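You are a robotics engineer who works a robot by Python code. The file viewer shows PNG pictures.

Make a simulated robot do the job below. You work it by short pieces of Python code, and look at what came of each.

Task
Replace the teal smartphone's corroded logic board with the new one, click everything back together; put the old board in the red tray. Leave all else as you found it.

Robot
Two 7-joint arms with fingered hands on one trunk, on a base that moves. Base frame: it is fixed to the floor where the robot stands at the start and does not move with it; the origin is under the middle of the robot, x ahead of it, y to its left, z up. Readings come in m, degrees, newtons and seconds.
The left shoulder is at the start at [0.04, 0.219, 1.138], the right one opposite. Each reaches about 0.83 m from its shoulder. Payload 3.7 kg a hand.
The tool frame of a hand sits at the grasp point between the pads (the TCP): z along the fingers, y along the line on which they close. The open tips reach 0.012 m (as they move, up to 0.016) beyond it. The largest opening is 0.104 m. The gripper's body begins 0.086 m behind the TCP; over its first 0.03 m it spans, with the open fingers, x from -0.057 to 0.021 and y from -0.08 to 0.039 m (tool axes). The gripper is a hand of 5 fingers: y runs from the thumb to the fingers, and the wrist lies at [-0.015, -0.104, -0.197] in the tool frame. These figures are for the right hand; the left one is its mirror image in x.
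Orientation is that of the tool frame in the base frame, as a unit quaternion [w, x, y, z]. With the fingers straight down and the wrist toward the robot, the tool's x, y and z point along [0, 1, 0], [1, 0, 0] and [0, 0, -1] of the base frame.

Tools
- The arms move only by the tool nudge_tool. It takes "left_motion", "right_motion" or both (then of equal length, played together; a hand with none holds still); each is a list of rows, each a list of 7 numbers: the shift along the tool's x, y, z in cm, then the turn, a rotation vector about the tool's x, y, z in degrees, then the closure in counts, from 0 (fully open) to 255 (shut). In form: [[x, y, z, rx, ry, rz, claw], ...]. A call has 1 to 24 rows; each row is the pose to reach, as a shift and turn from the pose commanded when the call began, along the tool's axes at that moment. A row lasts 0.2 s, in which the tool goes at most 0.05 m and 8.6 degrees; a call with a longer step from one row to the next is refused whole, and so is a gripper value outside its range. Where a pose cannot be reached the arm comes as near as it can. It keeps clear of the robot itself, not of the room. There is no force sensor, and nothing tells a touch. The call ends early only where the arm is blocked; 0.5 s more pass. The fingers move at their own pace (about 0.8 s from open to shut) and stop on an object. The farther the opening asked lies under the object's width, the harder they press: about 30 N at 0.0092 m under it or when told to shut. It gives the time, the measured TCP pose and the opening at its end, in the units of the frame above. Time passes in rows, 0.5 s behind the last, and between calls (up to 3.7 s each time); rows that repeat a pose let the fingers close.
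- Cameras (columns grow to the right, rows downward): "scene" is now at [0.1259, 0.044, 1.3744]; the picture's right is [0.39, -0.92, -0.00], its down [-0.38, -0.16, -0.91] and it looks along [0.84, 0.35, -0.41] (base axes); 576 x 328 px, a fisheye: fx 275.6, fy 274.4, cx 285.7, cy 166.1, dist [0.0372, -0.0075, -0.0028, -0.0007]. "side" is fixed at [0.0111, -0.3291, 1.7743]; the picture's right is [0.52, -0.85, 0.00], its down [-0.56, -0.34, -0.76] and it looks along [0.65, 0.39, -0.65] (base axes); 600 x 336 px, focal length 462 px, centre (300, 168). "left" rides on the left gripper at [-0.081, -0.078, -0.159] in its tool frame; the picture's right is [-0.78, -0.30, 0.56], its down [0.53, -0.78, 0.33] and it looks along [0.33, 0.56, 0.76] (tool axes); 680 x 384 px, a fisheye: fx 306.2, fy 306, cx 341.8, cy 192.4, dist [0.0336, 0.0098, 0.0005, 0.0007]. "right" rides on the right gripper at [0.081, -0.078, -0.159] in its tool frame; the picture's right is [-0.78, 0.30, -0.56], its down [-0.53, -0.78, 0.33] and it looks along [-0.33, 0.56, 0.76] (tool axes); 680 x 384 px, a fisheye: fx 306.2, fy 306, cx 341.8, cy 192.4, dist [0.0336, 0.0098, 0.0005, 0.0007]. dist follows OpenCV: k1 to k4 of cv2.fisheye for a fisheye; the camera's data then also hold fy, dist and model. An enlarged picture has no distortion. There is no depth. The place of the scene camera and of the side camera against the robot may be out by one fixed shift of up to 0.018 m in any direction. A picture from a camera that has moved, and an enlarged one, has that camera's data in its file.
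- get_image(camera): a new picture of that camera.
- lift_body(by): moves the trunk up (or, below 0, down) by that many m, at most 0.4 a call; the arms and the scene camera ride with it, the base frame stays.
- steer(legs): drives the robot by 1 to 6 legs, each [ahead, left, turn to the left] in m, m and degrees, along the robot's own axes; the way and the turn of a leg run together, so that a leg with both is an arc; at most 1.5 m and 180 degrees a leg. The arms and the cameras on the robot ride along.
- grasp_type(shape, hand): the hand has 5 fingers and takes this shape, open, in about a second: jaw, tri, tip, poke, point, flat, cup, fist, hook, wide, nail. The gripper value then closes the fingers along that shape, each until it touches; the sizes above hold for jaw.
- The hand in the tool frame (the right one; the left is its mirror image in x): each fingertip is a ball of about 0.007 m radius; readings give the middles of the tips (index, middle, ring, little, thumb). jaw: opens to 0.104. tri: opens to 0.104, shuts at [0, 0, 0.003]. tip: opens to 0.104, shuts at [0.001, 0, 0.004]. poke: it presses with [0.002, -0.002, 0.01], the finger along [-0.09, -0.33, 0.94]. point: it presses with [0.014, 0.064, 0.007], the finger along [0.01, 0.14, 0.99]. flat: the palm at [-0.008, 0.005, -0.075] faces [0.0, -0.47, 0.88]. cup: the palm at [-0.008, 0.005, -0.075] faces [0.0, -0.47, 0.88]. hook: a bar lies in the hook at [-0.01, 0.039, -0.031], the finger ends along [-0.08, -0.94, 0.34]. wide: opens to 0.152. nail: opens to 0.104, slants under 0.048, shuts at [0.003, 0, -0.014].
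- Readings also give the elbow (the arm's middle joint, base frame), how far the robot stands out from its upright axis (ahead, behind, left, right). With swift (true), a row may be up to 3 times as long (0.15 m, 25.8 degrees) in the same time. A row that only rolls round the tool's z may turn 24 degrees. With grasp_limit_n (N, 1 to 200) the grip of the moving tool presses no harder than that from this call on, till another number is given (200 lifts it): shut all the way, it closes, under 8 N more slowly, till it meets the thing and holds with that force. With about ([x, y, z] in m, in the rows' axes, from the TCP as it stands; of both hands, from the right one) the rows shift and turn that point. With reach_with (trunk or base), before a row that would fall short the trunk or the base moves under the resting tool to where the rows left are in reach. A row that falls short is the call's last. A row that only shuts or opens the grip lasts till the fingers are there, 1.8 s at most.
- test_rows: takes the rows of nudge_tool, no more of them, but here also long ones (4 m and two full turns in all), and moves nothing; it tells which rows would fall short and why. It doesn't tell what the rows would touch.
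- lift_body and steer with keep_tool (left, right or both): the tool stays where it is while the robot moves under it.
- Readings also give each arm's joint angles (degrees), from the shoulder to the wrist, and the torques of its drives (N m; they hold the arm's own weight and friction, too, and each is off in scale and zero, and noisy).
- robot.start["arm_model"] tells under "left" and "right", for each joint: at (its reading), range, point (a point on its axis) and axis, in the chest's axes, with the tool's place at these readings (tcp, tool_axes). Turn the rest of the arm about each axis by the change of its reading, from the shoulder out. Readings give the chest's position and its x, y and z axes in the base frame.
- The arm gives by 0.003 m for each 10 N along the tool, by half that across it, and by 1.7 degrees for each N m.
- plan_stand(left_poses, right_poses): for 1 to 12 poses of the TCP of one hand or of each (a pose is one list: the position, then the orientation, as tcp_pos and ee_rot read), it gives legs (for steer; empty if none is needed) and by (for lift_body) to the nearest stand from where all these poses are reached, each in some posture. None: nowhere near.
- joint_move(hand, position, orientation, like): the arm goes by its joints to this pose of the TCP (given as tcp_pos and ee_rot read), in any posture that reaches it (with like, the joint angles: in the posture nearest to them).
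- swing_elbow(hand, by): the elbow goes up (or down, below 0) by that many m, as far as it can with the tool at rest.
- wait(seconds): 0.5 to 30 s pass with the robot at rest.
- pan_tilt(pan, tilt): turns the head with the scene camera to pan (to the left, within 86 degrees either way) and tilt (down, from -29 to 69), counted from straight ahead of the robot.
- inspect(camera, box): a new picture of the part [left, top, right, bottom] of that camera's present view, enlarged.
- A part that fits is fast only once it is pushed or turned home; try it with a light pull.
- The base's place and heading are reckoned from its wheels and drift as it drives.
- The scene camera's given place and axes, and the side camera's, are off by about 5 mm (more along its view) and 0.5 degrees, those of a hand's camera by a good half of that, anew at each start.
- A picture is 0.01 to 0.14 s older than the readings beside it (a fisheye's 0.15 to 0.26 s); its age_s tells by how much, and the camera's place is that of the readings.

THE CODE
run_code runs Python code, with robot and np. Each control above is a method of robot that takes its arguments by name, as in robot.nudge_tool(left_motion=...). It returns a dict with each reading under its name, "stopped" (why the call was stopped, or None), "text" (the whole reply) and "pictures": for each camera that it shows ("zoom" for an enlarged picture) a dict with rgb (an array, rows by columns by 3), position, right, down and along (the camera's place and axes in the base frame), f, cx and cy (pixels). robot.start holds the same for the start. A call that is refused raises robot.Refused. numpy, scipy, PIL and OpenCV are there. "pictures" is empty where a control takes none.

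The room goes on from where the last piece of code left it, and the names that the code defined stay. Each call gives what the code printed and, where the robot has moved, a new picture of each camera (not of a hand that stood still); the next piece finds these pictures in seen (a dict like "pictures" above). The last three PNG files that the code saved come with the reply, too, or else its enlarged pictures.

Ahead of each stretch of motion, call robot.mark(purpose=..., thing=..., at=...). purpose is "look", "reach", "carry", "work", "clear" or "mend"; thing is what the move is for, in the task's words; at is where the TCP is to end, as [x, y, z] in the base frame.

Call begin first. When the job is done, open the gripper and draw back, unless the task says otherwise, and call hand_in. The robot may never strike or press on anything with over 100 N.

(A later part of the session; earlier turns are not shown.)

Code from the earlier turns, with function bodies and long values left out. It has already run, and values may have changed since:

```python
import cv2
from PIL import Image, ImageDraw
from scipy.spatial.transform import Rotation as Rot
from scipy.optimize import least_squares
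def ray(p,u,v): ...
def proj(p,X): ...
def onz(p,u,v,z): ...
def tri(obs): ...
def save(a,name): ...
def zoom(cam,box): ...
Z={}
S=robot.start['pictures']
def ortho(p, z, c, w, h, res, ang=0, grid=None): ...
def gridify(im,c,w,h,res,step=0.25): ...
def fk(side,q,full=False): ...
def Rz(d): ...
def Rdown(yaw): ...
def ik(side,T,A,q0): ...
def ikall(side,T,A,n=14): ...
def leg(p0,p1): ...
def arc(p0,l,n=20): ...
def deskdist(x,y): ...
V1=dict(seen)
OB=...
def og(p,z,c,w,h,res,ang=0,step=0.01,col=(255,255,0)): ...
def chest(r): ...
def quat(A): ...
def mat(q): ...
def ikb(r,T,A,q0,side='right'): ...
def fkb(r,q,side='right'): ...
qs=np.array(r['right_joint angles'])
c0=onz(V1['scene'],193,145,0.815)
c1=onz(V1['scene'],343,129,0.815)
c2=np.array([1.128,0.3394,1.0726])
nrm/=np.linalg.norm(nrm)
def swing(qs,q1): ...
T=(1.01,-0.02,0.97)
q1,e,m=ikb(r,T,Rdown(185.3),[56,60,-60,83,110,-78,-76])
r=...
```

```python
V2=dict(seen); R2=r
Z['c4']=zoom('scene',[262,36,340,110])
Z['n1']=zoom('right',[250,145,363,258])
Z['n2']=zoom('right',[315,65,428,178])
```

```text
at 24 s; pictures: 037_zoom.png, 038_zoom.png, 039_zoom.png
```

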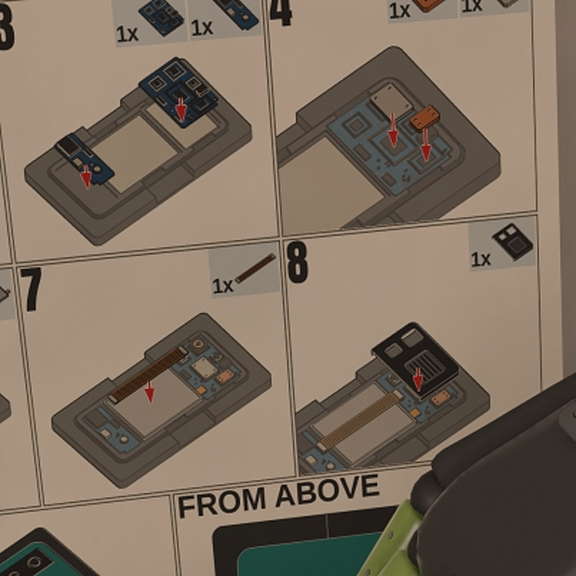

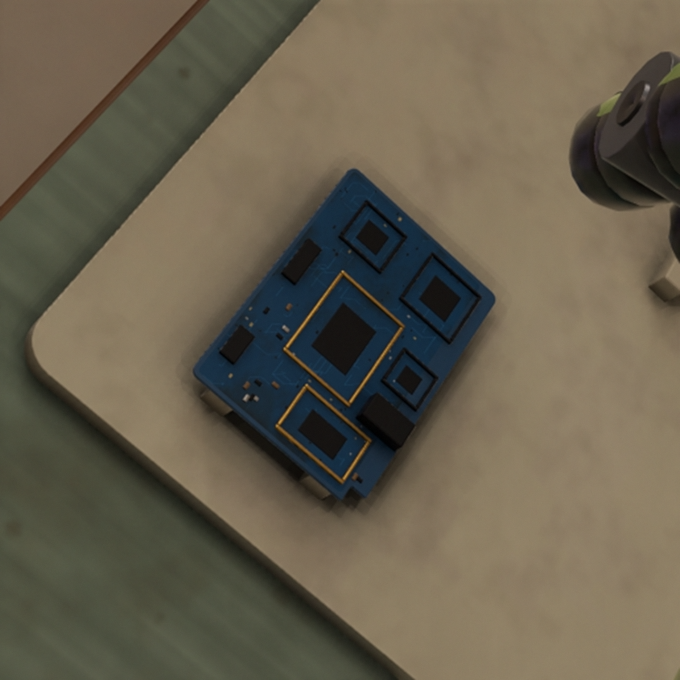

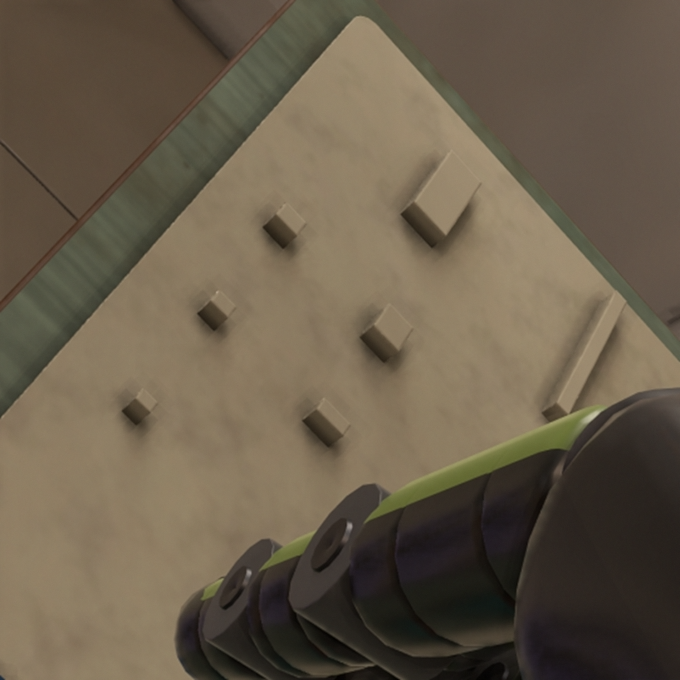

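```python
Z['n3']=zoom('right',[205,270,385,384])
Z['n4']=zoom('scene',[210,135,310,235])
for k in('m2','n4'): print({a:Z[k][a] for a in('position','right','along')})
for v,rr in((V2,R2),):
    A=mat(rr['right_ee_rot']);p=v['right'];print(A.T@(p['position']-rr['right_tcp_pos']),A.T@p['right'],A.T@p['down'],A.T@p['along'])
```

```text
{'position': array([ 0.8114, -0.3146,  1.3279]), 'right': array([ 0.9643, -0.2648,  0.001 ]), 'along': array([ 0.171 ,  0.6195, -0.7662])}
{'position': array([ 0.8125, -0.3156,  1.3276]), 'right': array([ 0.9643, -0.2648,  0.0001]), 'along': array([ 0.1703,  0.6201, -0.7658])}
[ 0.0801 -0.0788 -0.1596] [-0.776   0.2959 -0.5571] [-0.5349 -0.7766  0.3326] [-0.3343  0.5561  0.761 ]
at 24 s; pictures: 040_zoom.png, 041_zoom.png
```

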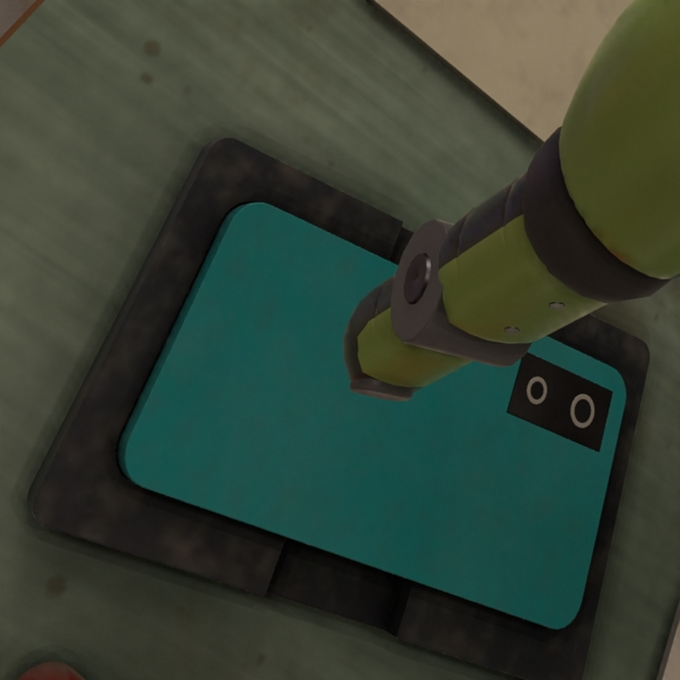

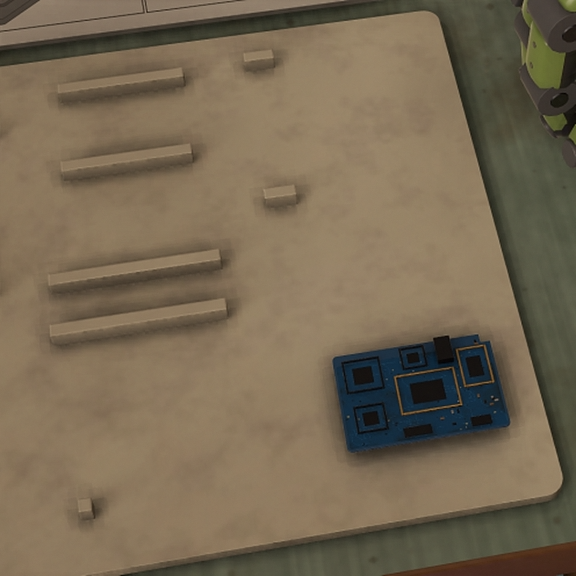

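```python
CAM={'m1':'scene','m2':'scene','p1':'scene','n4':'scene','m3':'right','m4':'right','p3':'right','n1':'right','n2':'right','n3':'right','m5':'left'}
def addobs(img,d):
    for k,(u,v) in d.items(): OB.setdefault(k,[]).append((img,u,v))
addobs('n1',{'sLL':(343,271),'sUL':(403,325),'sUR':(351,403),'sLR':(285,348),'cLL':(305,385),'cUL':(371,440),'cUR':(343,483),'cLR':(277,426)})
addobs('m4',{'sUL':(367,512),'sUR':(427,552),'sLR':(389,616),'sLL':(325,574),'cUL':(451,531),'cUR':(478,549),'cLR':(443,612),'cLL':(415,594)})
addobs('m2',{'sUL':(398,376),'sUR':(458,368),'sLR':(465,405),'sLL':(404,414),'cUL':(459,349),'cUR':(488,345),'cLR':(496,383),'cLL':(467,387)})
addobs('n2',{'brk':(441,192),'cam1':(286,219),'cam2':(217,304),'cam3':(141,401),'shield':(387,326),'copper':(327,416)})
addobs('n3',{'L1':(582,410),'L2':(537,390),'wLR':(507,412),'wUR':(600,451)})
addobs('p1',{'L1':(166,179),'L2':(187,212),'wLR':(217,222),'wUR':(177,157)})
# p3: lens 2 and window corner from the rectified view
def unog(p,z,c,ang,u,v):
    a=np.radians(ang); X=np.array([c[0]+u*np.sin(a)+v*np.cos(a),c[1]-u*np.cos(a)+v*np.sin(a),z]); return tuple(proj(p,X))
addobs('p3',{'wLR':unog(Z['p3'],0.828,(1.066,0.062),95,(1328.5-1400)*0.00025,(440-251.5)*0.00025)})
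CAL={k:np.zeros(6) for k in('scene','right','left')}
def corr(p,x):
    R=np.stack([p['right'],p['down'],p['along']],1); U,_,Vt=np.linalg.svd(R); R=U@Vt
    Rn=R@Rot.from_rotvec(x[3:]).as_matrix(); q=dict(p)
    q['position']=np.array(p['position'])+R@x[:3]; q['right'],q['down'],q['along']=Rn.T
    return q
def C(name): return corr(Z[name],CAL[CAM[name]])
def vkey(n): return (CAM[n],)+tuple(np.round(Z[n]['position'],4))
PT={}
def BA(planes=(),verbose=True):
    names=[k for k,o in OB.items() if len({vkey(a) for a,_,_ in o})>=2]
    views=sorted({vkey(a) for k in names for a,_,_ in OB[k]}); cams=list(CAL)
    X0=np.array([tri([(C(a),u,v) for a,u,v in OB[k]])[0] for k in names])
    nc=6*len(cams); nv=6*len(views)
    byimg={}
    for i,k in enumerate(names):
        for a,u,v in OB[k]: byimg.setdefault(a,[]).append((i,u,v))
    byimg={a:np.array(l) for a,l in byimg.items()}
    def f(x,detail=False):
        cs=x[:nc].reshape(-1,6)/1000; vs=x[nc:nc+nv].reshape(-1,6)/1000; X=x[nc+nv:].reshape(-1,3)/1000; res=[];D={}
        for a,l in byimg.items():
            p=corr(Z[a],cs[cams.index(CAM[a])]+vs[views.index(vkey(a))])
            e=proj(p,X[l[:,0].astype(int)])-l[:,1:]; res.append(e.ravel()/1.2); D[a]=np.round(np.hypot(*e.T),1)
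        if detail: return D
        for c,xx in zip(cams,cs):
            res.append(xx/(np.r_[[0.012]*3,[0.009]*3] if c=='scene' else np.r_[[0.003]*3,[0.005]*3]))
        res.append((vs/np.r_[[0.0002]*3,[0.0006]*3]).ravel())
        for g in planes:
            z=X[[names.index(k) for k in g if k in names],2]; res.append((z-z.mean())/0.0002)
        return np.concatenate(res)
    x0=np.r_[np.concatenate([CAL[c] for c in cams]),np.zeros(nv),X0.ravel()]*1000
    s=least_squares(f,x0,loss='soft_l1',f_scale=2.0)
    cov=np.linalg.pinv(s.jac.T@s.jac); sd=np.sqrt(np.diag(cov))
    for i,c in enumerate(cams):
        CAL[c]=s.x[6*i:6*i+6]/1000
        if verbose: print(c,np.round(s.x[6*i:6*i+6],2),'sd',np.round(sd[6*i:6*i+6],2))
    X=s.x[nc+nv:].reshape(-1,3)/1000
    for i,k in enumerate(names): PT[k]=X[i]
    if verbose:
        print({a:(float(np.round(np.sqrt((d**2).mean()),1)),float(d.max())) for a,d in f(s.x,True).items()})
        print('view offsets',np.round(np.abs(s.x[nc:nc+nv].reshape(-1,6)).max(0),2))
    return names,sd[nc+nv:].reshape(-1,3)
PL=[['brk','shield','copper','cam1','cam2','cam3','flex1','r3a','r3b'],['sLL','sUL','sUR','sLR','cLL','cUL','cUR','cLR'],['L1','L2','wLR','wUR']]
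names,sd=BA(PL)
for k,s_ in zip(names,sd): print(k,PT[k],np.round(s_,1))
```

```text
scene [ 7.31 -2.64 -3.   -3.23  9.62 -3.68] sd [2.86 3.45 3.19 4.49 4.35 3.53]
right [  1.09   2.16   1.97 -10.33   1.34  -3.56] sd [1.83 1.53 2.   3.24 2.31 3.35]
left [-0.83 -0.03 -1.05  0.22  1.96 -2.58] sd [2.38 2.42 2.23 3.98 4.17 3.76]
{'m1': (0.8, 1.3), 'm3': (1.4, 2.2), 'm5': (1.4, 3.1), 'n2': (1.0, 1.3), 'm2': (1.3, 3.2), 'm4': (0.8, 1.7), 'n1': (0.7, 1.3), 'n3': (0.7, 0.9), 'p1': (0.8, 1.0), 'p3': (0.7, 0.7)}
view offsets [0.05 0.03 0.08 0.68 0.23 1.22]
brk [0.6031 0.0264 0.8143] [2.3 1.5 3.1]
shield [0.6751 0.0302 0.8144] [1.9 1.3 3.1]
copper [0.7246 0.026  0.8143] [1.6 1.1 3.1]
cam1 [ 0.6712 -0.0143  0.8143] [1.9 1.4 3.1]
cam2 [ 0.721  -0.0186  0.8143] [1.6 1.3 3.1]
cam3 [ 0.7704 -0.0228  0.8143] [1.4 1.1 3.1]
flex1 [0.8714 0.1066 0.8143] [0.9 0.7 3.1]
r3a [0.7667 0.0597 0.8143] [1.4 1.  3.1]
r3b [0.838  0.0538 0.8144] [1.  0.8 3.1]
chip [ 0.9069 -0.0101  0.8174] [0.8 0.9 3.2]
sLL [ 0.8943 -0.0179  0.8182] [0.8 0.9 3.1]
sUL [ 0.8961 -0.0006  0.8183] [0.8 0.8 3.1]
sUR [ 0.9191 -0.0024  0.8183] [0.7 0.8 3.1]
sLR [ 0.9178 -0.02    0.8182] [0.7 0.9 3.1]
cLL [ 0.9217 -0.0125  0.8182] [0.7 0.8 3.1]
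cUL [0.9229 0.0053 0.8182] [0.7 0.7 3.1]
cUR [0.9345 0.0046 0.8181] [0.6 0.7 3.1]
cLR [ 0.9329 -0.0133  0.8181] [0.7 0.8 3.1]
L1 [1.0387 0.1335 0.8259] [0.6 0.7 3.2]
L2 [1.0406 0.1136 0.8259] [0.5 0.7 3.2]
wLR [1.0507 0.1051 0.826 ] [0.6 0.5 3.2]
wUR [1.0472 0.145  0.826 ] [0.6 0.8 3.2]
at 24 s; pictures: none, as the robot has not moved
```

```python
def tcp(r,side='right'): return np.array(r[side+'_tcp_pos']),mat(r[side+'_ee_rot'])
def tips(r,side='right'):
    t,A=tcp(r,side); return t+np.array(r[side+'_fingertips'])@A.T
def drawballs(p,cs,rad=0.007,im=None,col=(255,0,0)):
    im=Image.fromarray(p['rgb'].copy() if im is None else im); d=ImageDraw.Draw(im)
    for c in cs:
        v=c-p['position'];D=np.linalg.norm(v);v/=D;a=np.cross(v,[0,0,1.]);a/=np.linalg.norm(a);b=np.cross(v,a)
        q=proj(p,np.array([c+rad*(a*np.cos(t)+b*np.sin(t)) for t in np.linspace(0,2*np.pi,40)]))
        d.line([tuple(x) for x in q],fill=col,width=1); u=proj(p,c); d.ellipse([u[0]-1,u[1]-1,u[0]+1,u[1]+1],fill=col)
    return np.array(im)
def Zm(name,cam,box):
    Z[name]=zoom(cam,box);CAM[name]=cam;return C(name)
def gam(a,g=0.7): return (255*(np.asarray(a)/255.)**g).astype(np.uint8)
a=Zm('t1','right',[265,295,345,375]);b=Zm('t2','right',[325,130,405,210])
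c_=Zm('t3','scene',[290,110,350,170]);d_=Zm('t4','scene',[340,100,400,160])
save(gam(np.hstack([drawballs(a,tips(r)),drawballs(b,tips(r))])),'o1.png')
save(gam(np.hstack([drawballs(c_,tips(r)),drawballs(d_,tips(r))])),'o2.png')
```

```text
at 24 s; pictures: o1.png, o2.png
```

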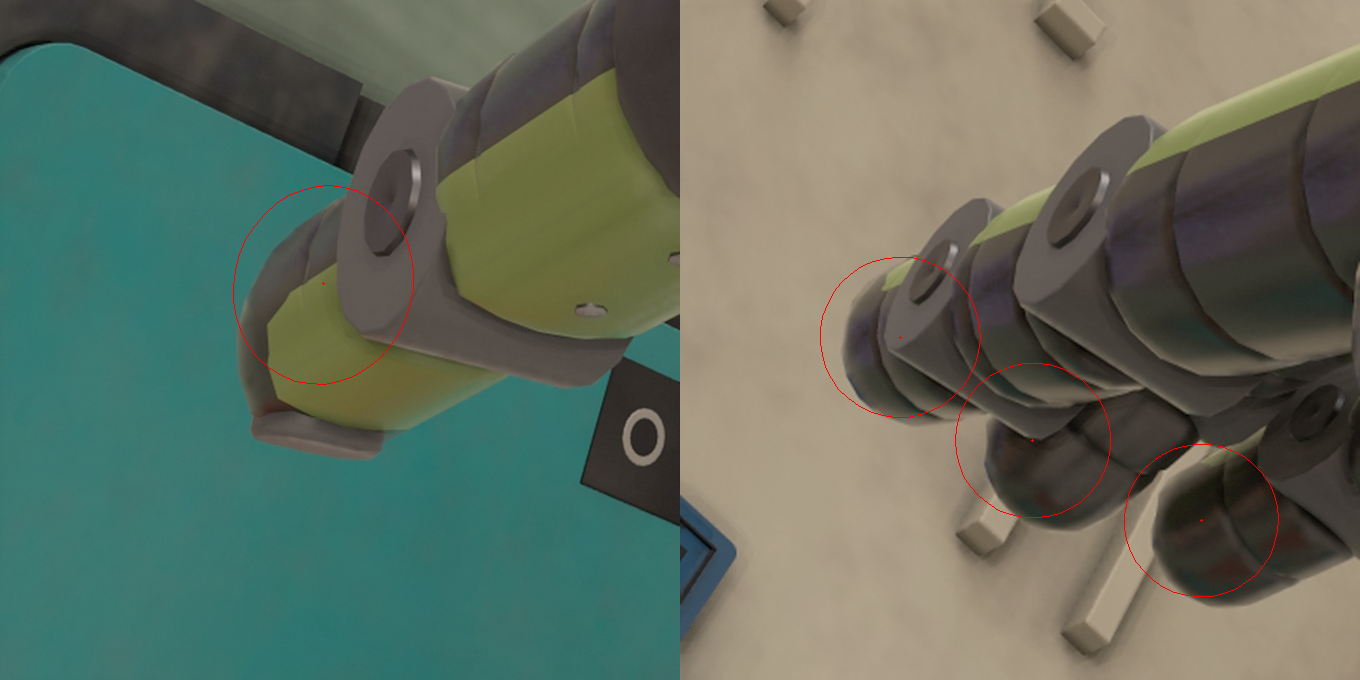

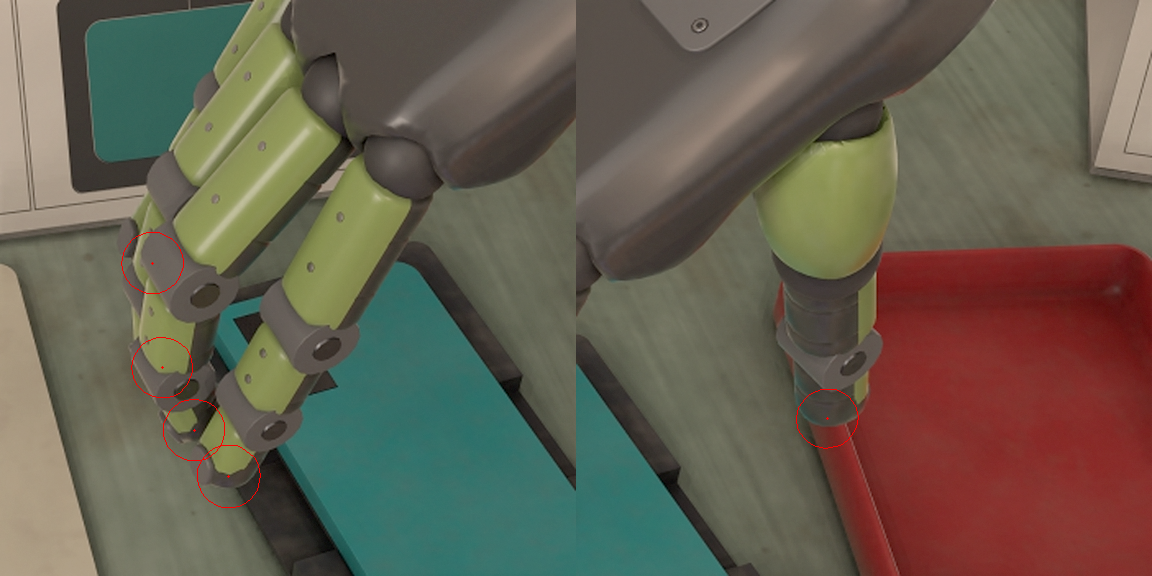

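```python
addobs('t2',{'pip':(397,207),'dip':(252,271)});addobs('t3',{'pip':(327,348),'dip':(273,430)})
addobs('t1',{'tip':(392,202)});addobs('t4',{'tip':(277,363)})
names,sd=BA(PL)
t,A=tcp(r)
for k in('pip','dip','tip'): print(k,A.T@(PT[k]-t))
zr=PT['cam1'][2];print(zr,PT['L1'],PT['L2'])
a=Zm('m6','scene',[135,135,245,245])
Z['v1r']=V1['right'];CAM['v1r']='right'
cc=(0.755,0.085)
save(gam(np.vstack([og(C('m6'),zr,cc,0.40,0.28,0.0003,85.3,0.02)])),'o1.png')
save(gam(np.vstack([og(C('v1r'),zr,cc,0.40,0.28,0.0003,85.3,0.02)])),'o2.png')
```

```text
scene [11.01  1.25 -2.71  1.8   4.28  0.61] sd [2.32 2.84 3.21 3.64 3.54 2.97]
right [ 1.38  3.    2.06 -8.37  0.1  -1.57] sd [1.83 1.49 2.01 3.08 2.25 3.13]
left [-1.13 -0.01 -1.26 -0.13  1.74 -2.29] sd [2.4  2.42 2.24 3.95 4.16 3.72]
{'m1': (0.8, 1.3), 'm3': (1.5, 2.3), 'm5': (1.4, 3.0), 'n2': (1.1, 1.5), 'm2': (1.3, 3.4), 'm4': (0.8, 1.7), 'n1': (0.8, 1.5), 'n3': (0.8, 1.1), 'p1': (0.8, 1.1), 'p3': (0.8, 0.8), 't2': (0.2, 0.2), 't3': (0.4, 0.5), 't1': (0.5, 0.5), 't4': (1.7, 1.7)}
view offsets [0.05 0.06 0.07 0.64 0.27 1.15]
pip [ 0.0143  0.0418 -0.0386]
dip [ 0.0121  0.0507 -0.0146]
tip [ 0.0079 -0.0561 -0.0215]
0.8142570127616465 [1.0387 0.1336 0.825 ] [1.0405 0.1137 0.825 ]
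at 24 s; pictures: o1.png, o2.png
```

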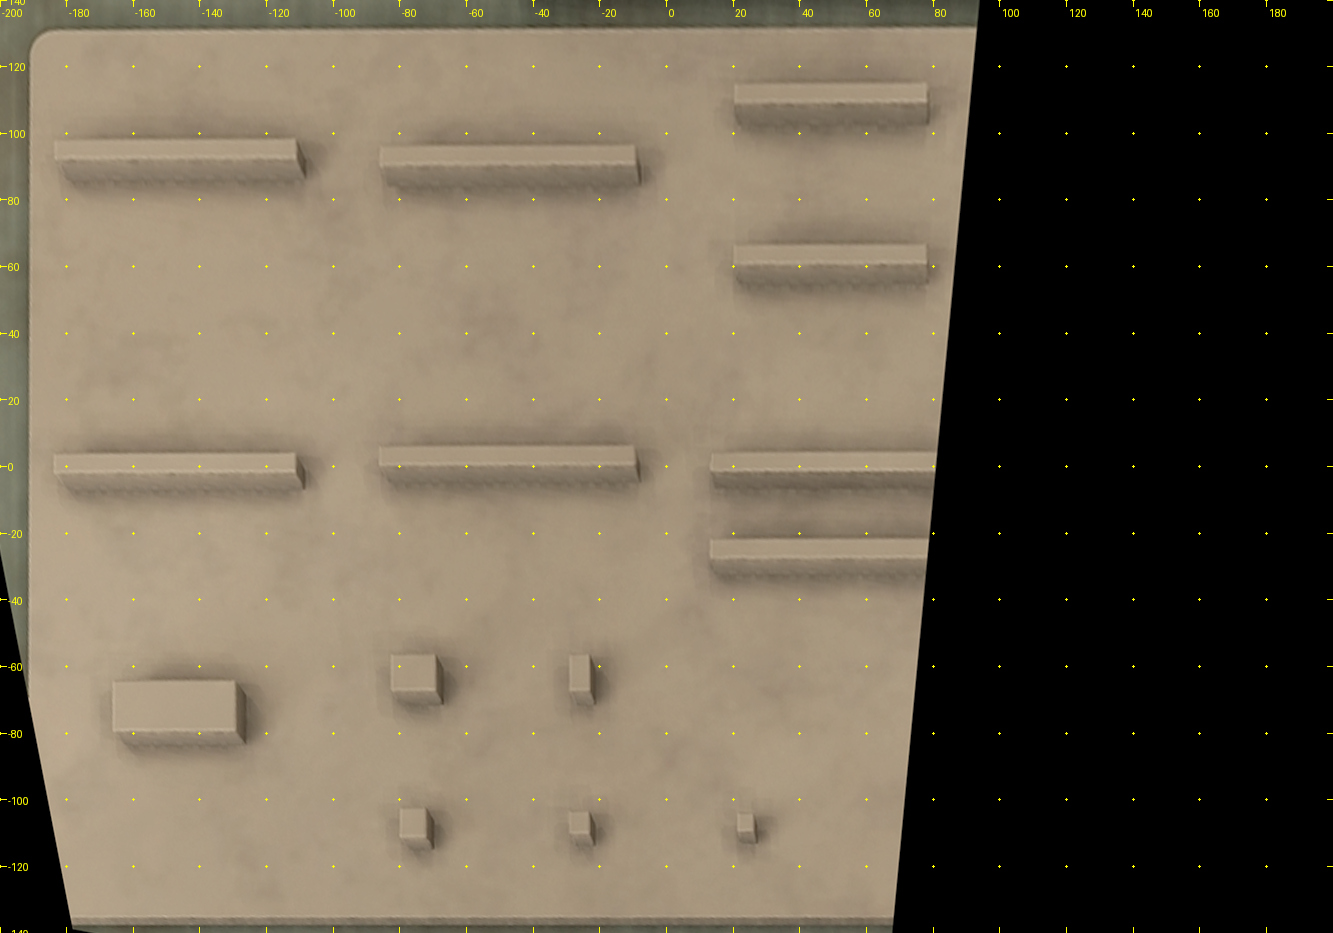

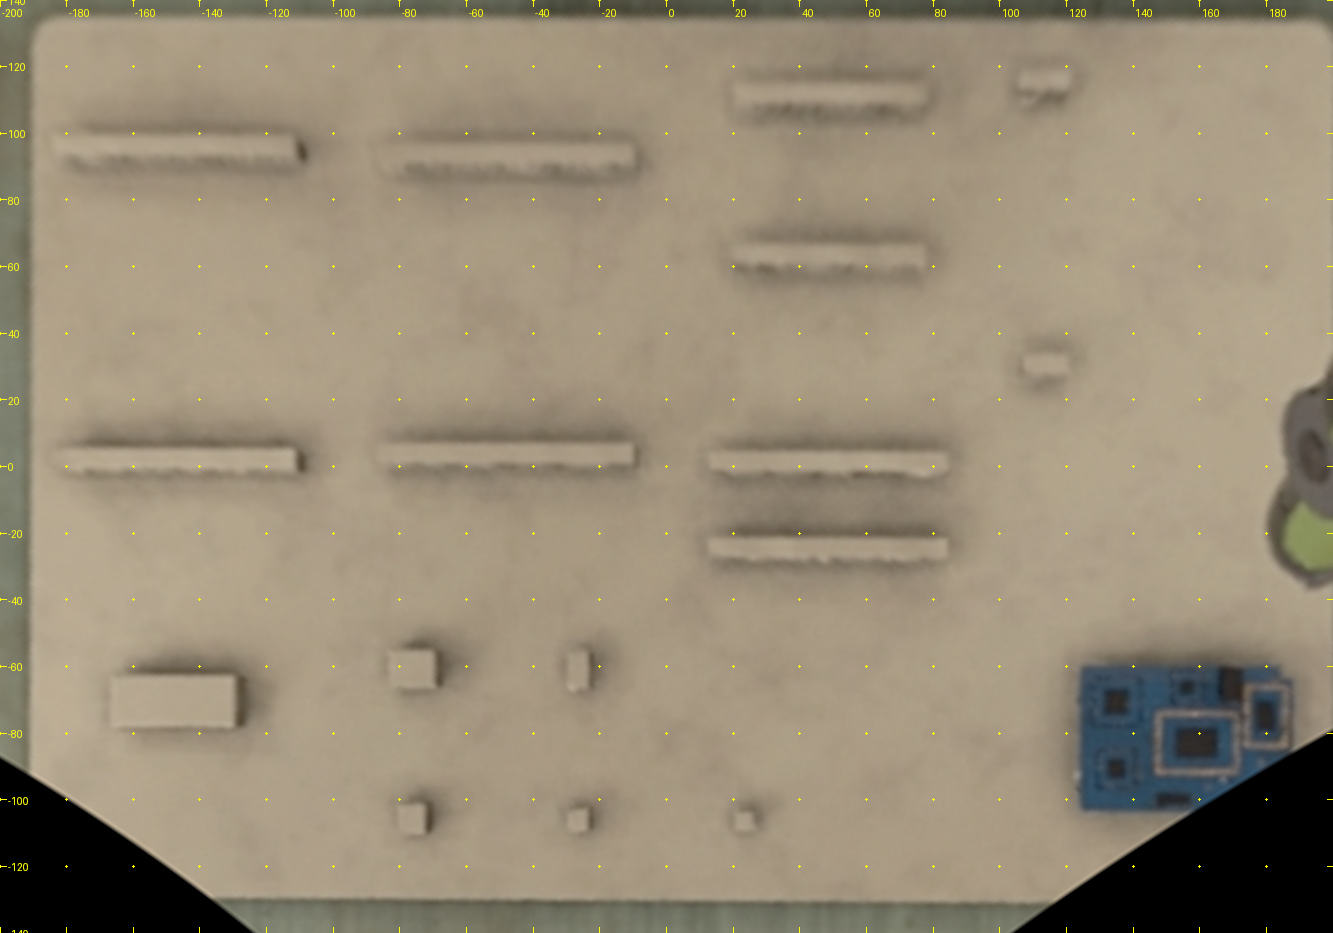

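```python
from scipy.spatial.transform import Slerp
from scipy.interpolate import CubicSpline
CMD={'T':np.array([1.01,-0.02,0.97]),'A':Rdown(185.3),'c':0}
def show(r):
    t,A=tcp(r); e=np.degrees(Rot.from_matrix(A@CMD['A'].T).as_rotvec())
    print('t',r['time_s'],'stop',r['stopped'],'tcp',t,'err mm',np.round((t-CMD['T'])*1000,1),'deg',np.round(e,2),'w',r['right_gripper_width'],'\n  tips',r['right_fingertips'][0],r['right_fingertips'][1],r['right_fingertips'][4],'\n  q',r['right_joint angles'],'tau',r['right_joint torques'],'chest',r['chest position'])
    for l in r['text'].split('\n'):
        if ':' not in l or l.split(':')[0] not in r: print('  ##',l)
def rows_of(poses):
    rows=[]
    for T,A,c in poses:
        d=CMD['A'].T@(np.array(T)-CMD['T'])*100; w=np.degrees(Rot.from_matrix(CMD['A'].T@A).as_rotvec())
        rows.append([float(x) for x in np.r_[d,w]]+[float(np.clip(c,0,255))])
    return rows
def run(poses,quiet=False,**kw):
    global r
    r=robot.nudge_tool(right_motion=rows_of(poses),**kw)
    T,A,c=poses[-1]; CMD.update(T=np.array(T,float),A=A,c=c)
    if not quiet or r['stopped']: show(r)
    if r['stopped']:
        t,A=tcp(r); CMD.update(T=t,A=A); print('!!! stopped; CMD reset to measured')
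    return r
def path(way,A=None,c=None,v=0.04,n=None,rot=(0.0,1.0),cl=(0.0,1.0),rad=0.03):
    """smooth path through way points with rounded corners, eased in and out"""
    A=CMD['A'] if A is None else A; c=CMD['c'] if c is None else c
    P=[CMD['T']]+[np.array(w,float) for w in way]; pts=[P[0]]
    for i in range(1,len(P)-1):
        a,b,d=P[i-1],P[i],P[i+1]; k1=min(rad,0.5*np.linalg.norm(b-a)); k2=min(rad,0.5*np.linalg.norm(d-b))
        p0=b-(b-a)/np.linalg.norm(b-a)*k1; p2=b+(d-b)/np.linalg.norm(d-b)*k2
        for s in np.linspace(0,1,10): pts.append((1-s)**2*p0+2*s*(1-s)*b+s*s*p2)
    pts.append(P[-1]); pts=np.array(pts); L=np.r_[0,np.cumsum(np.linalg.norm(np.diff(pts,axis=0),axis=1)+1e-9)]
    w=Rot.from_matrix(CMD['A'].T@A).as_rotvec(); ang=np.degrees(np.linalg.norm(w))
    if n is None: n=int(min(24,max(2,np.ceil(1.5*L[-1]/v),np.ceil(1.55*ang/8.0/(rot[1]-rot[0])))))
    sm=lambda s:3*s*s-2*s**3
    out=[]
    for s in np.arange(1,n+1)/n:
        T=np.array([np.interp(sm(s)*L[-1],L,pts[:,j]) for j in range(3)])
        u=sm(np.clip((s-rot[0])/(rot[1]-rot[0]),0,1)); k=np.clip((s-cl[0])/(cl[1]-cl[0]),0,1)
        out.append((T,CMD['A']@Rot.from_rotvec(w*u).as_matrix(),CMD['c']+(c-CMD['c'])*k))
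    return out
def go(way,A=None,c=None,**kw):
    k2={k:kw.pop(k) for k in('grasp_limit_n','quiet') if k in kw}
    return run(path(way,A,c,**kw),**k2)
def axes(h):
    a=np.radians(h); return np.array([np.sin(a),-np.cos(a),0]),np.array([np.cos(a),np.sin(a),0])
def MAT(u,v,z): 
    ex,ey=axes(85.3); return np.array([0.755,0.085,z])+ex*u/1000+ey*v/1000
ex,ey=axes(95.3)
pc=PT['L1']+ex*0.0205-ey*0.0605; print(pc)
save(gam(np.hstack([og(C(k),pc[2],pc,0.12,0.2,0.00022,95.3) for k in('p1','n3','p3')])),'o.png')
robot.mark(purpose='reach',thing='back cover of the teal smartphone',at=[pc[0],pc[1],0.86])
r=robot.grasp_type(shape='tri',hand='right'); show(r)
go([np.r_[pc[:2]-ey[:2]*0.0015,0.865]],c=32)
```

```text
[1.0647 0.0753 0.825 ]
t 24.8 stop None tcp [ 1.01   -0.0209  0.9692] err mm [ 0.  -0.9 -0.8] deg [-0.08  0.08 -0.03] w 0.1019 
  tips [0.0077, 0.0585, 0.0038] [-0.0094, 0.0592, 0.0042] [-0.0002, -0.0592, 0.0013] 
  q [66.1, 73.2, -55.9, 110.7, 117.0, -79.9, -52.7] tau [7.49, 4.84, 6.8, 0.69, 0.42, 0.44, -0.01] chest [0.7922, -0.4224, 1.1364]
t 26.5 stop None tcp [1.0658 0.0729 0.8655] err mm [ 1.  -0.9  0.5] deg [-0.08  0.08 -0.03] w 0.0911 
  tips [0.009, 0.0521, 0.0041] [-0.0084, 0.0522, 0.0038] [0.0004, -0.0531, 0.0038] 
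  q [61.1, 62.6, -61.7, 80.9, 113.0, -80.3, -76.8] tau [9.71, 6.54, 6.9, 2.06, 0.46, 0.2, 0.03] chest [0.7923, -0.4221, 1.136]
at 27 s; pictures: scene, right, side, o.png
```

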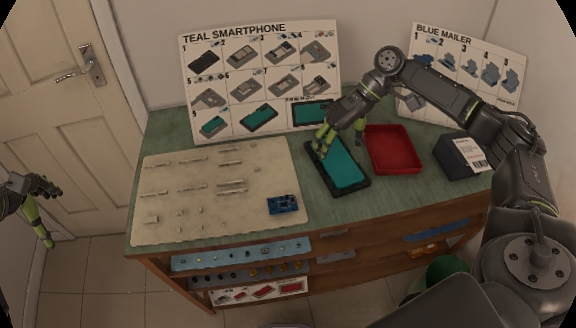

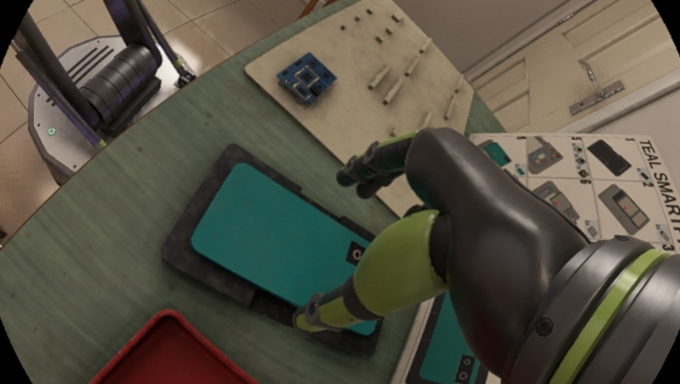

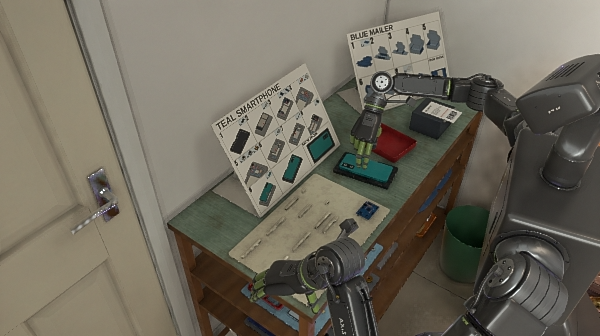

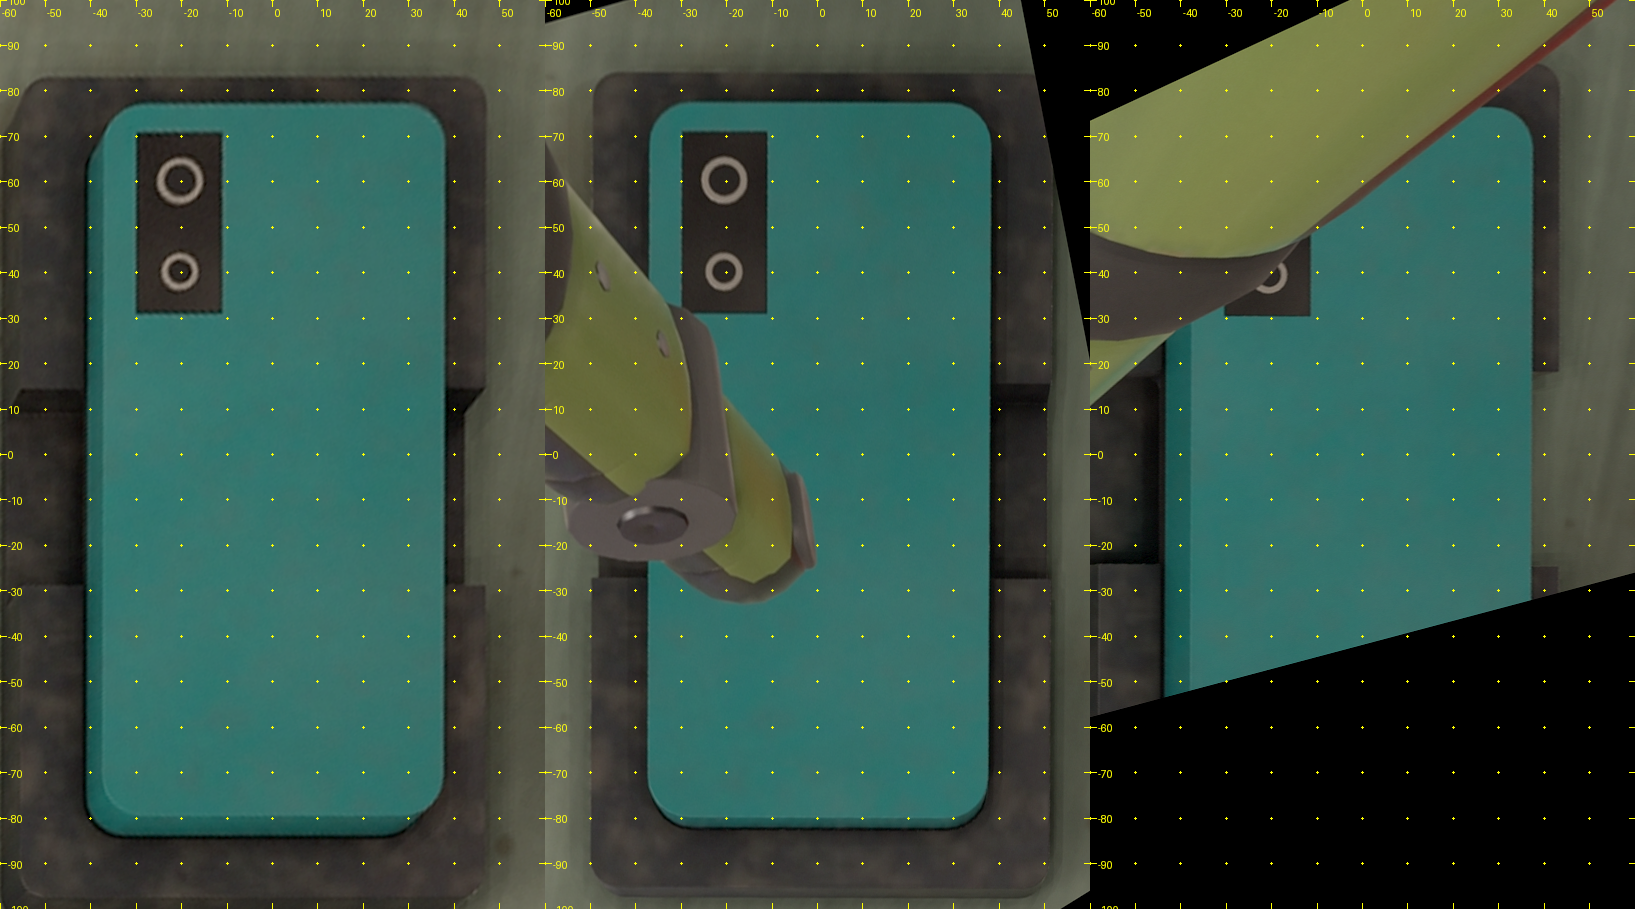

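```python
V3=dict(seen);R3=r
Zm('a1','right',[262,35,352,125]);Zm('a2','right',[325,0,438,113]);Zm('a3','right',[280,195,400,315])
```

```text
at 27 s; pictures: 050_zoom.png, 051_zoom.png, 052_zoom.png
```

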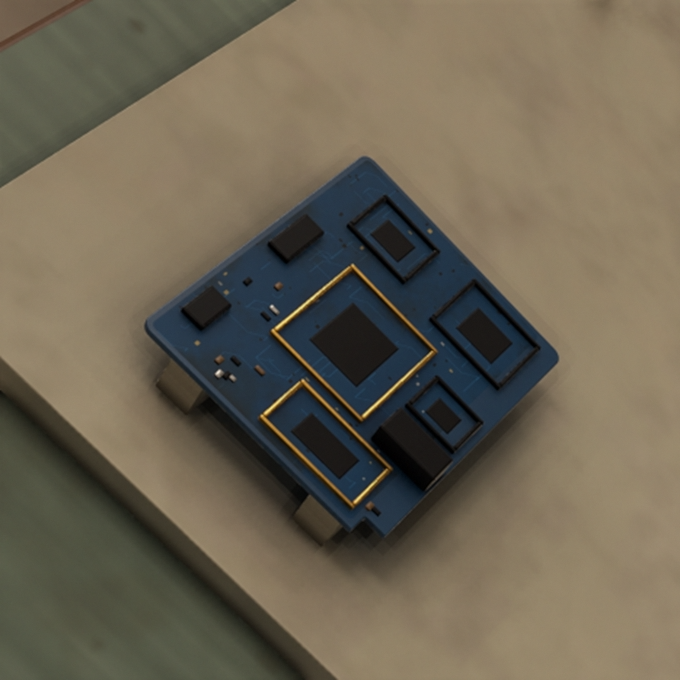

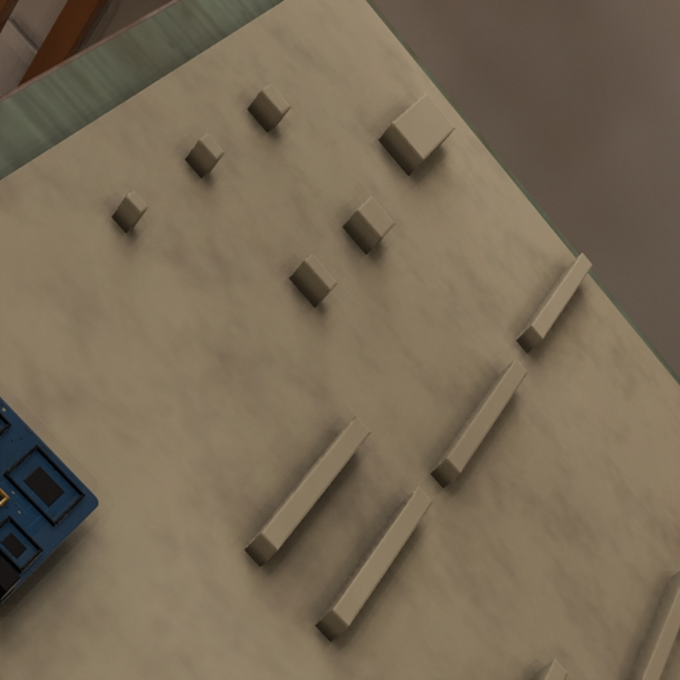

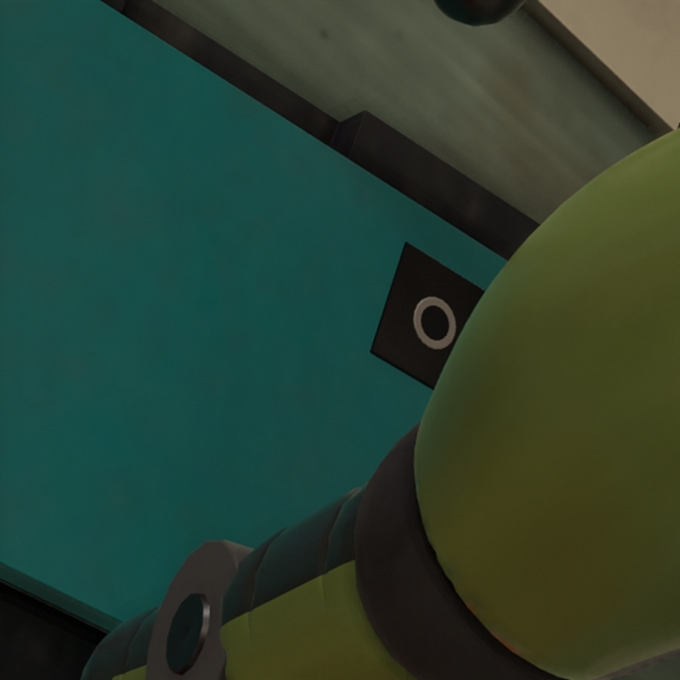

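```python
Zm('a4','right',[475,128,600,253]);Zm('a5','scene',[188,45,278,135]);Zm('a6','scene',[300,110,380,190])
```

```text
at 27 s; pictures: 053_zoom.png, 054_zoom.png, 055_zoom.png
```

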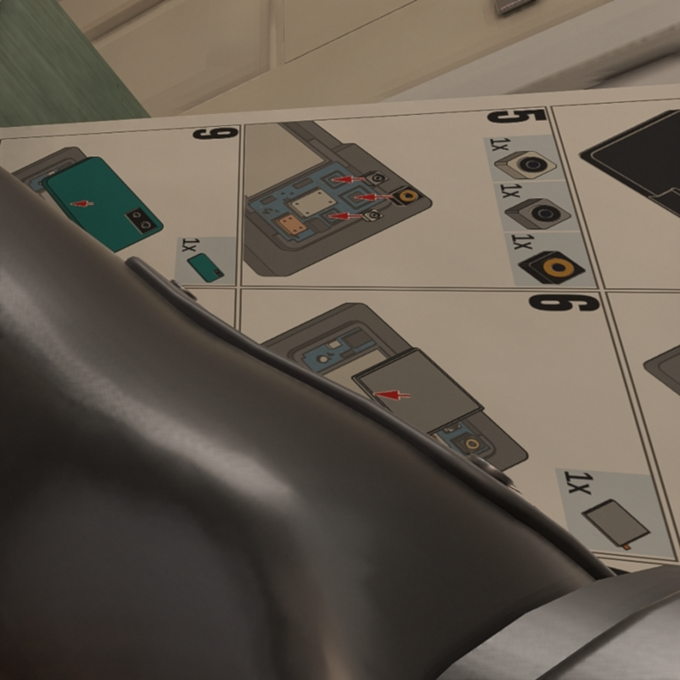

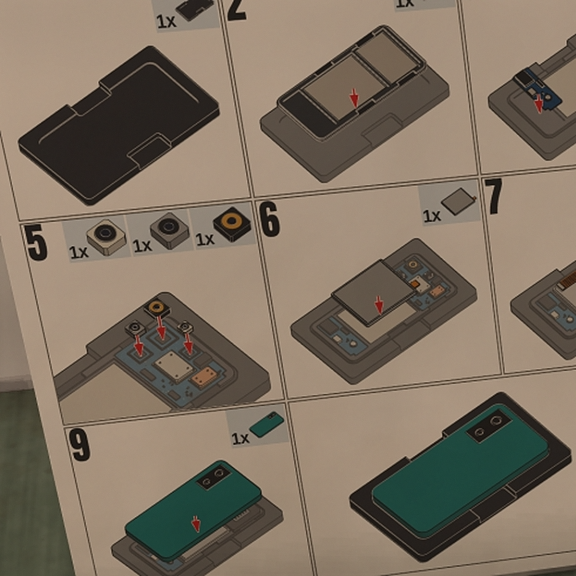

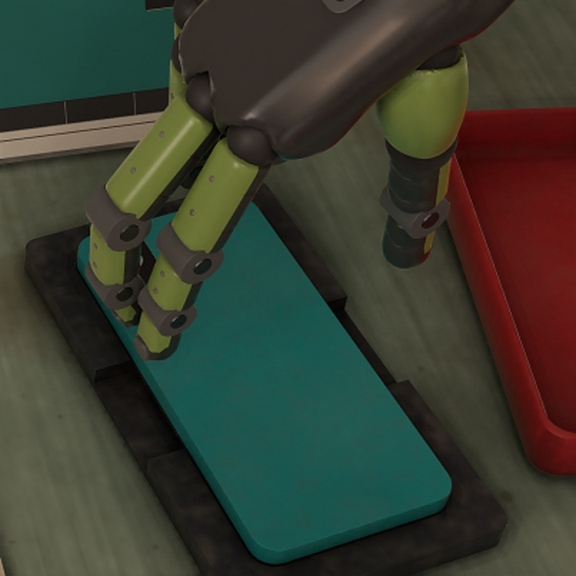

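```python
for k in('c1','c2','c3'): CAM[k]='right'
addobs('a1',{'sLL':(352,265),'sUL':(436,353),'sUR':(362,418),'sLR':(273,331),'cLL':(303,380),'cUL':(390,469),'cUR':(352,506),'cLR':(262,416)})
addobs('a2',{'cam1':(275,96),'cam2':(211,146),'cam3':(135,203),'brk':(424,120),'shield':(375,214),'copper':(321,272)})
addobs('a3',{'L2':(435,322),'wLR':(371,352)})
addobs('a4',{'k1':(559,267),'k2':(545,214),'k3':(534,164),'k4':(407,196),'k5':(239,287),'k6':(602,290)})
addobs('a5',{'k1':(231,221),'k2':(169,226),'k3':(106,233),'k4':(157,307),'k5':(287,401),'k6':(256,200)})
addobs('c1',{'k1':(572,385),'k2':(489,288),'k3':(402,187),'k4':(343,362),'k5':(352,672),'k6':(632,396)})
names,sd=BA(PL)
for k in('cam1','sLL','L1','L2'): print(k,PT[k])
b=Zm('a7','right',[325,135,405,215]);a=Zm('a8','right',[270,280,350,360])
save(gam(np.hstack([drawballs(a,tips(r)),drawballs(b,tips(r)),cv2.resize(drawballs(C('a6'),tips(r)),(680,680))])),'o1.png')
```

```text
scene [10.29  4.43 -9.21  1.56  3.77  0.85] sd [2.15 2.12 2.36 2.32 3.16 2.5 ]
right [-0.89  2.67  0.35 -7.06 -2.92 -0.79] sd [1.46 1.23 1.89 2.17 1.76 2.17]
left [-5.43  5.07 -0.42 -1.51  0.53 -1.53] sd [2.12 2.05 2.15 3.87 4.13 3.69]
{'m1': (0.8, 1.7), 'm3': (1.8, 3.0), 'm5': (1.5, 2.9), 'n2': (1.7, 2.2), 'a2': (2.0, 4.1), 'm2': (1.2, 3.2), 'm4': (1.0, 1.8), 'n1': (1.4, 2.2), 'a1': (1.0, 1.7), 'n3': (1.7, 2.4), 'p1': (0.7, 1.0), 'a3': (0.8, 1.0), 'p3': (1.5, 1.5), 't2': (0.2, 0.2), 't3': (0.6, 0.6), 't1': (0.4, 0.4), 't4': (1.5, 1.5), 'a4': (0.4, 0.7), 'a5': (1.2, 1.6), 'c1': (0.6, 0.8)}
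view offsets [0.12 0.2  0.07 0.87 1.67 1.28]
cam1 [ 0.6661 -0.0166  0.8097]
sLL [ 0.8924 -0.0199  0.8121]
L1 [1.0392 0.134  0.8201]
L2 [1.0406 0.1135 0.8202]
at 27 s; pictures: none, as the robot has not moved
```

```python
import inspect as _i
for v,rr in((S,robot.start),(V2,R2),(V3,R3)):
    A=mat(rr['right_ee_rot']);p=v['right'];print(A.T@(p['position']-rr['right_tcp_pos']),A.T@p['right'],A.T@p['down'],A.T@p['along'])
VS=[0.0004,0.0015]
def BA(planes=(),verbose=True,fixed={}):
    names=[k for k,o in OB.items() if len({vkey(a) for a,_,_ in o})>=2 or k in fixed]
    views=sorted({vkey(a) for k in names for a,_,_ in OB[k]}); cams=list(CAL)
    X0=np.array([fixed[k][0] if k in fixed else tri([(C(a),u,v) for a,u,v in OB[k]])[0] for k in names])
    nc=6*len(cams); nv=6*len(views)
    byimg={}
    for i,k in enumerate(names):
        for a,u,v in OB[k]: byimg.setdefault(a,[]).append((i,u,v))
    byimg={a:np.array(l) for a,l in byimg.items()}
    vi={a:views.index(vkey(a)) for a in byimg}
    def f(x,detail=False):
        cs=x[:nc].reshape(-1,6)/1000; vs=x[nc:nc+nv].reshape(-1,6)/1000; X=x[nc+nv:].reshape(-1,3)/1000; res=[];D={}
        for a,l in byimg.items():
            p=corr(Z[a],cs[cams.index(CAM[a])]+vs[vi[a]])
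            e=proj(p,X[l[:,0].astype(int)])-l[:,1:]; res.append(e.ravel()/1.2); D[a]=np.round(np.hypot(*e.T),1)
        if detail: return D
        for c,xx in zip(cams,cs):
            res.append(xx/(np.r_[[0.012]*3,[0.007]*3] if c=='scene' else np.r_[[0.002]*3,[0.004]*3]))
        res.append((vs/np.r_[[VS[0]]*3,[VS[1]]*3]).ravel())
        for g in planes:
            z=X[[names.index(k) for k in g if k in names],2]; res.append((z-z.mean())/0.0002)
        for k,(P,sg) in fixed.items(): res.append((X[names.index(k)]-P)/sg)
        return np.concatenate(res)
    x0=np.r_[np.concatenate([CAL[c] for c in cams]),np.zeros(nv),X0.ravel()]*1000
    s=least_squares(f,x0,loss='soft_l1',f_scale=2.0)
    cov=np.linalg.pinv(s.jac.T@s.jac); sd=np.sqrt(np.diag(cov))
    for i,c in enumerate(cams):
        CAL[c]=s.x[6*i:6*i+6]/1000
        if verbose: print(c,np.round(s.x[6*i:6*i+6],2),'sd',np.round(sd[6*i:6*i+6],2))
    X=s.x[nc+nv:].reshape(-1,3)/1000
    for i,k in enumerate(names): PT[k]=X[i]
    if verbose:
        print('cost',s.cost,{a:(float(np.round(np.sqrt((d**2).mean()),1)),float(d.max())) for a,d in f(s.x,True).items()})
        for v,o in zip(views,s.x[nc:nc+nv].reshape(-1,6)): print('  ',v[0],np.array(v[1:]),np.round(o,2))
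    return names,sd[nc+nv:].reshape(-1,3)
names,sd=BA(PL)
for k in('cam1','sLL','L1','L2'): print(k,PT[k],sd[names.index(k)])
save(gam(np.hstack([drawballs(C('a8'),tips(r)),drawballs(C('a7'),tips(r)),cv2.resize(drawballs(C('a6'),tips(r)),(680,680))])),'o1.png')
```

```text
[ 0.0826 -0.0783 -0.1603] [-0.7758  0.2951 -0.5577] [-0.5352 -0.7759  0.334 ] [-0.3341  0.5577  0.7599]
[ 0.0801 -0.0788 -0.1596] [-0.776   0.2959 -0.5571] [-0.5349 -0.7766  0.3326] [-0.3343  0.5561  0.761 ]
[ 0.0794 -0.0784 -0.1581] [-0.7761  0.295  -0.5573] [-0.5354 -0.7751  0.3354] [-0.333   0.5587  0.7596]
scene [10.23  1.8  -7.65 -0.86  4.18  1.72] sd [2.22 2.21 2.36 3.09 3.42 2.73]
right [-0.18  2.95  0.46 -6.25 -2.3   0.49] sd [1.22 1.11 1.45 2.27 1.98 2.29]
left [-4.12  2.95 -0.39 -0.75  0.45 -0.51] sd [2.01 1.87 1.58 3.31 3.3  3.14]
cost 59.38681805357302 {'m1': (0.8, 1.6), 'm3': (1.3, 2.2), 'm5': (1.6, 3.1), 'n2': (1.2, 1.7), 'a2': (1.8, 3.4), 'm2': (1.2, 3.1), 'm4': (0.9, 1.7), 'n1': (1.4, 2.1), 'a1': (0.9, 1.6), 'n3': (1.6, 2.2), 'p1': (0.8, 1.2), 'a3': (0.8, 1.0), 'p3': (0.6, 0.6), 't2': (0.2, 0.2), 't3': (0.5, 0.5), 't1': (0.4, 0.4), 't4': (1.2, 1.2), 'a4': (0.3, 0.6), 'a5': (1.0, 1.6), 'c1': (0.5, 0.7)}
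   left [ 0.5424 -0.097   1.1232] [-0.12  0.1  -0.02 -0.11  0.06 -0.07]
   right [ 0.7878 -0.0025  1.144 ] [-0.02  0.02  0.1   1.38  0.24 -2.82]
   right [ 1.0959 -0.0934  1.1288] [-0.15  0.5   0.22 -0.89  1.89  1.26]
   right [1.1514 0.0013 1.0236] [ 0.17 -0.38 -0.32 -1.18 -3.08  1.02]
   scene [ 0.8114 -0.3146  1.3279] [-0.05  0.    0.02 -0.03 -0.31 -0.87]
   scene [ 0.8125 -0.3156  1.3276] [ 0.1   0.06 -0.04 -0.55  0.9   0.88]
   scene [ 0.8126 -0.3152  1.3271] [-0.04 -0.06  0.01  0.54 -0.38  0.08]
cam1 [ 0.6672 -0.0157  0.8111] [1.3036 1.1596 2.1166]
sLL [ 0.8929 -0.0191  0.8134] [0.7463 0.8563 2.0165]
L1 [1.0393 0.1342 0.821 ] [0.7093 0.8433 2.1028]
L2 [1.0407 0.1138 0.8211] [0.6925 0.716  2.1015]
at 27 s; pictures: none, as the robot has not moved
```

```python
NS=[0]
def out(*ims,h=None):
    ims=[np.asarray(i) for i in ims]
    if len(ims)>1:
        h=h or max(i.shape[0] for i in ims); ims=[i if i.shape[0]==h else cv2.resize(i,(int(i.shape[1]*h/i.shape[0]),h),interpolation=cv2.INTER_CUBIC) for i in ims]
    NS[0]+=1; save(np.hstack(ims),'v%03d.png'%NS[0])
out(gam(drawballs(C('a8'),tips(r))),gam(drawballs(C('a7'),tips(r))))
out(gam(drawballs(C('a6'),tips(r))))
import os;print(os.listdir('.')[-5:])
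```

```text
['printed.txt', 'o2.png', 'pics', 'v001.png', 'o.png']
at 27 s; pictures: v001.png, v002.png
```

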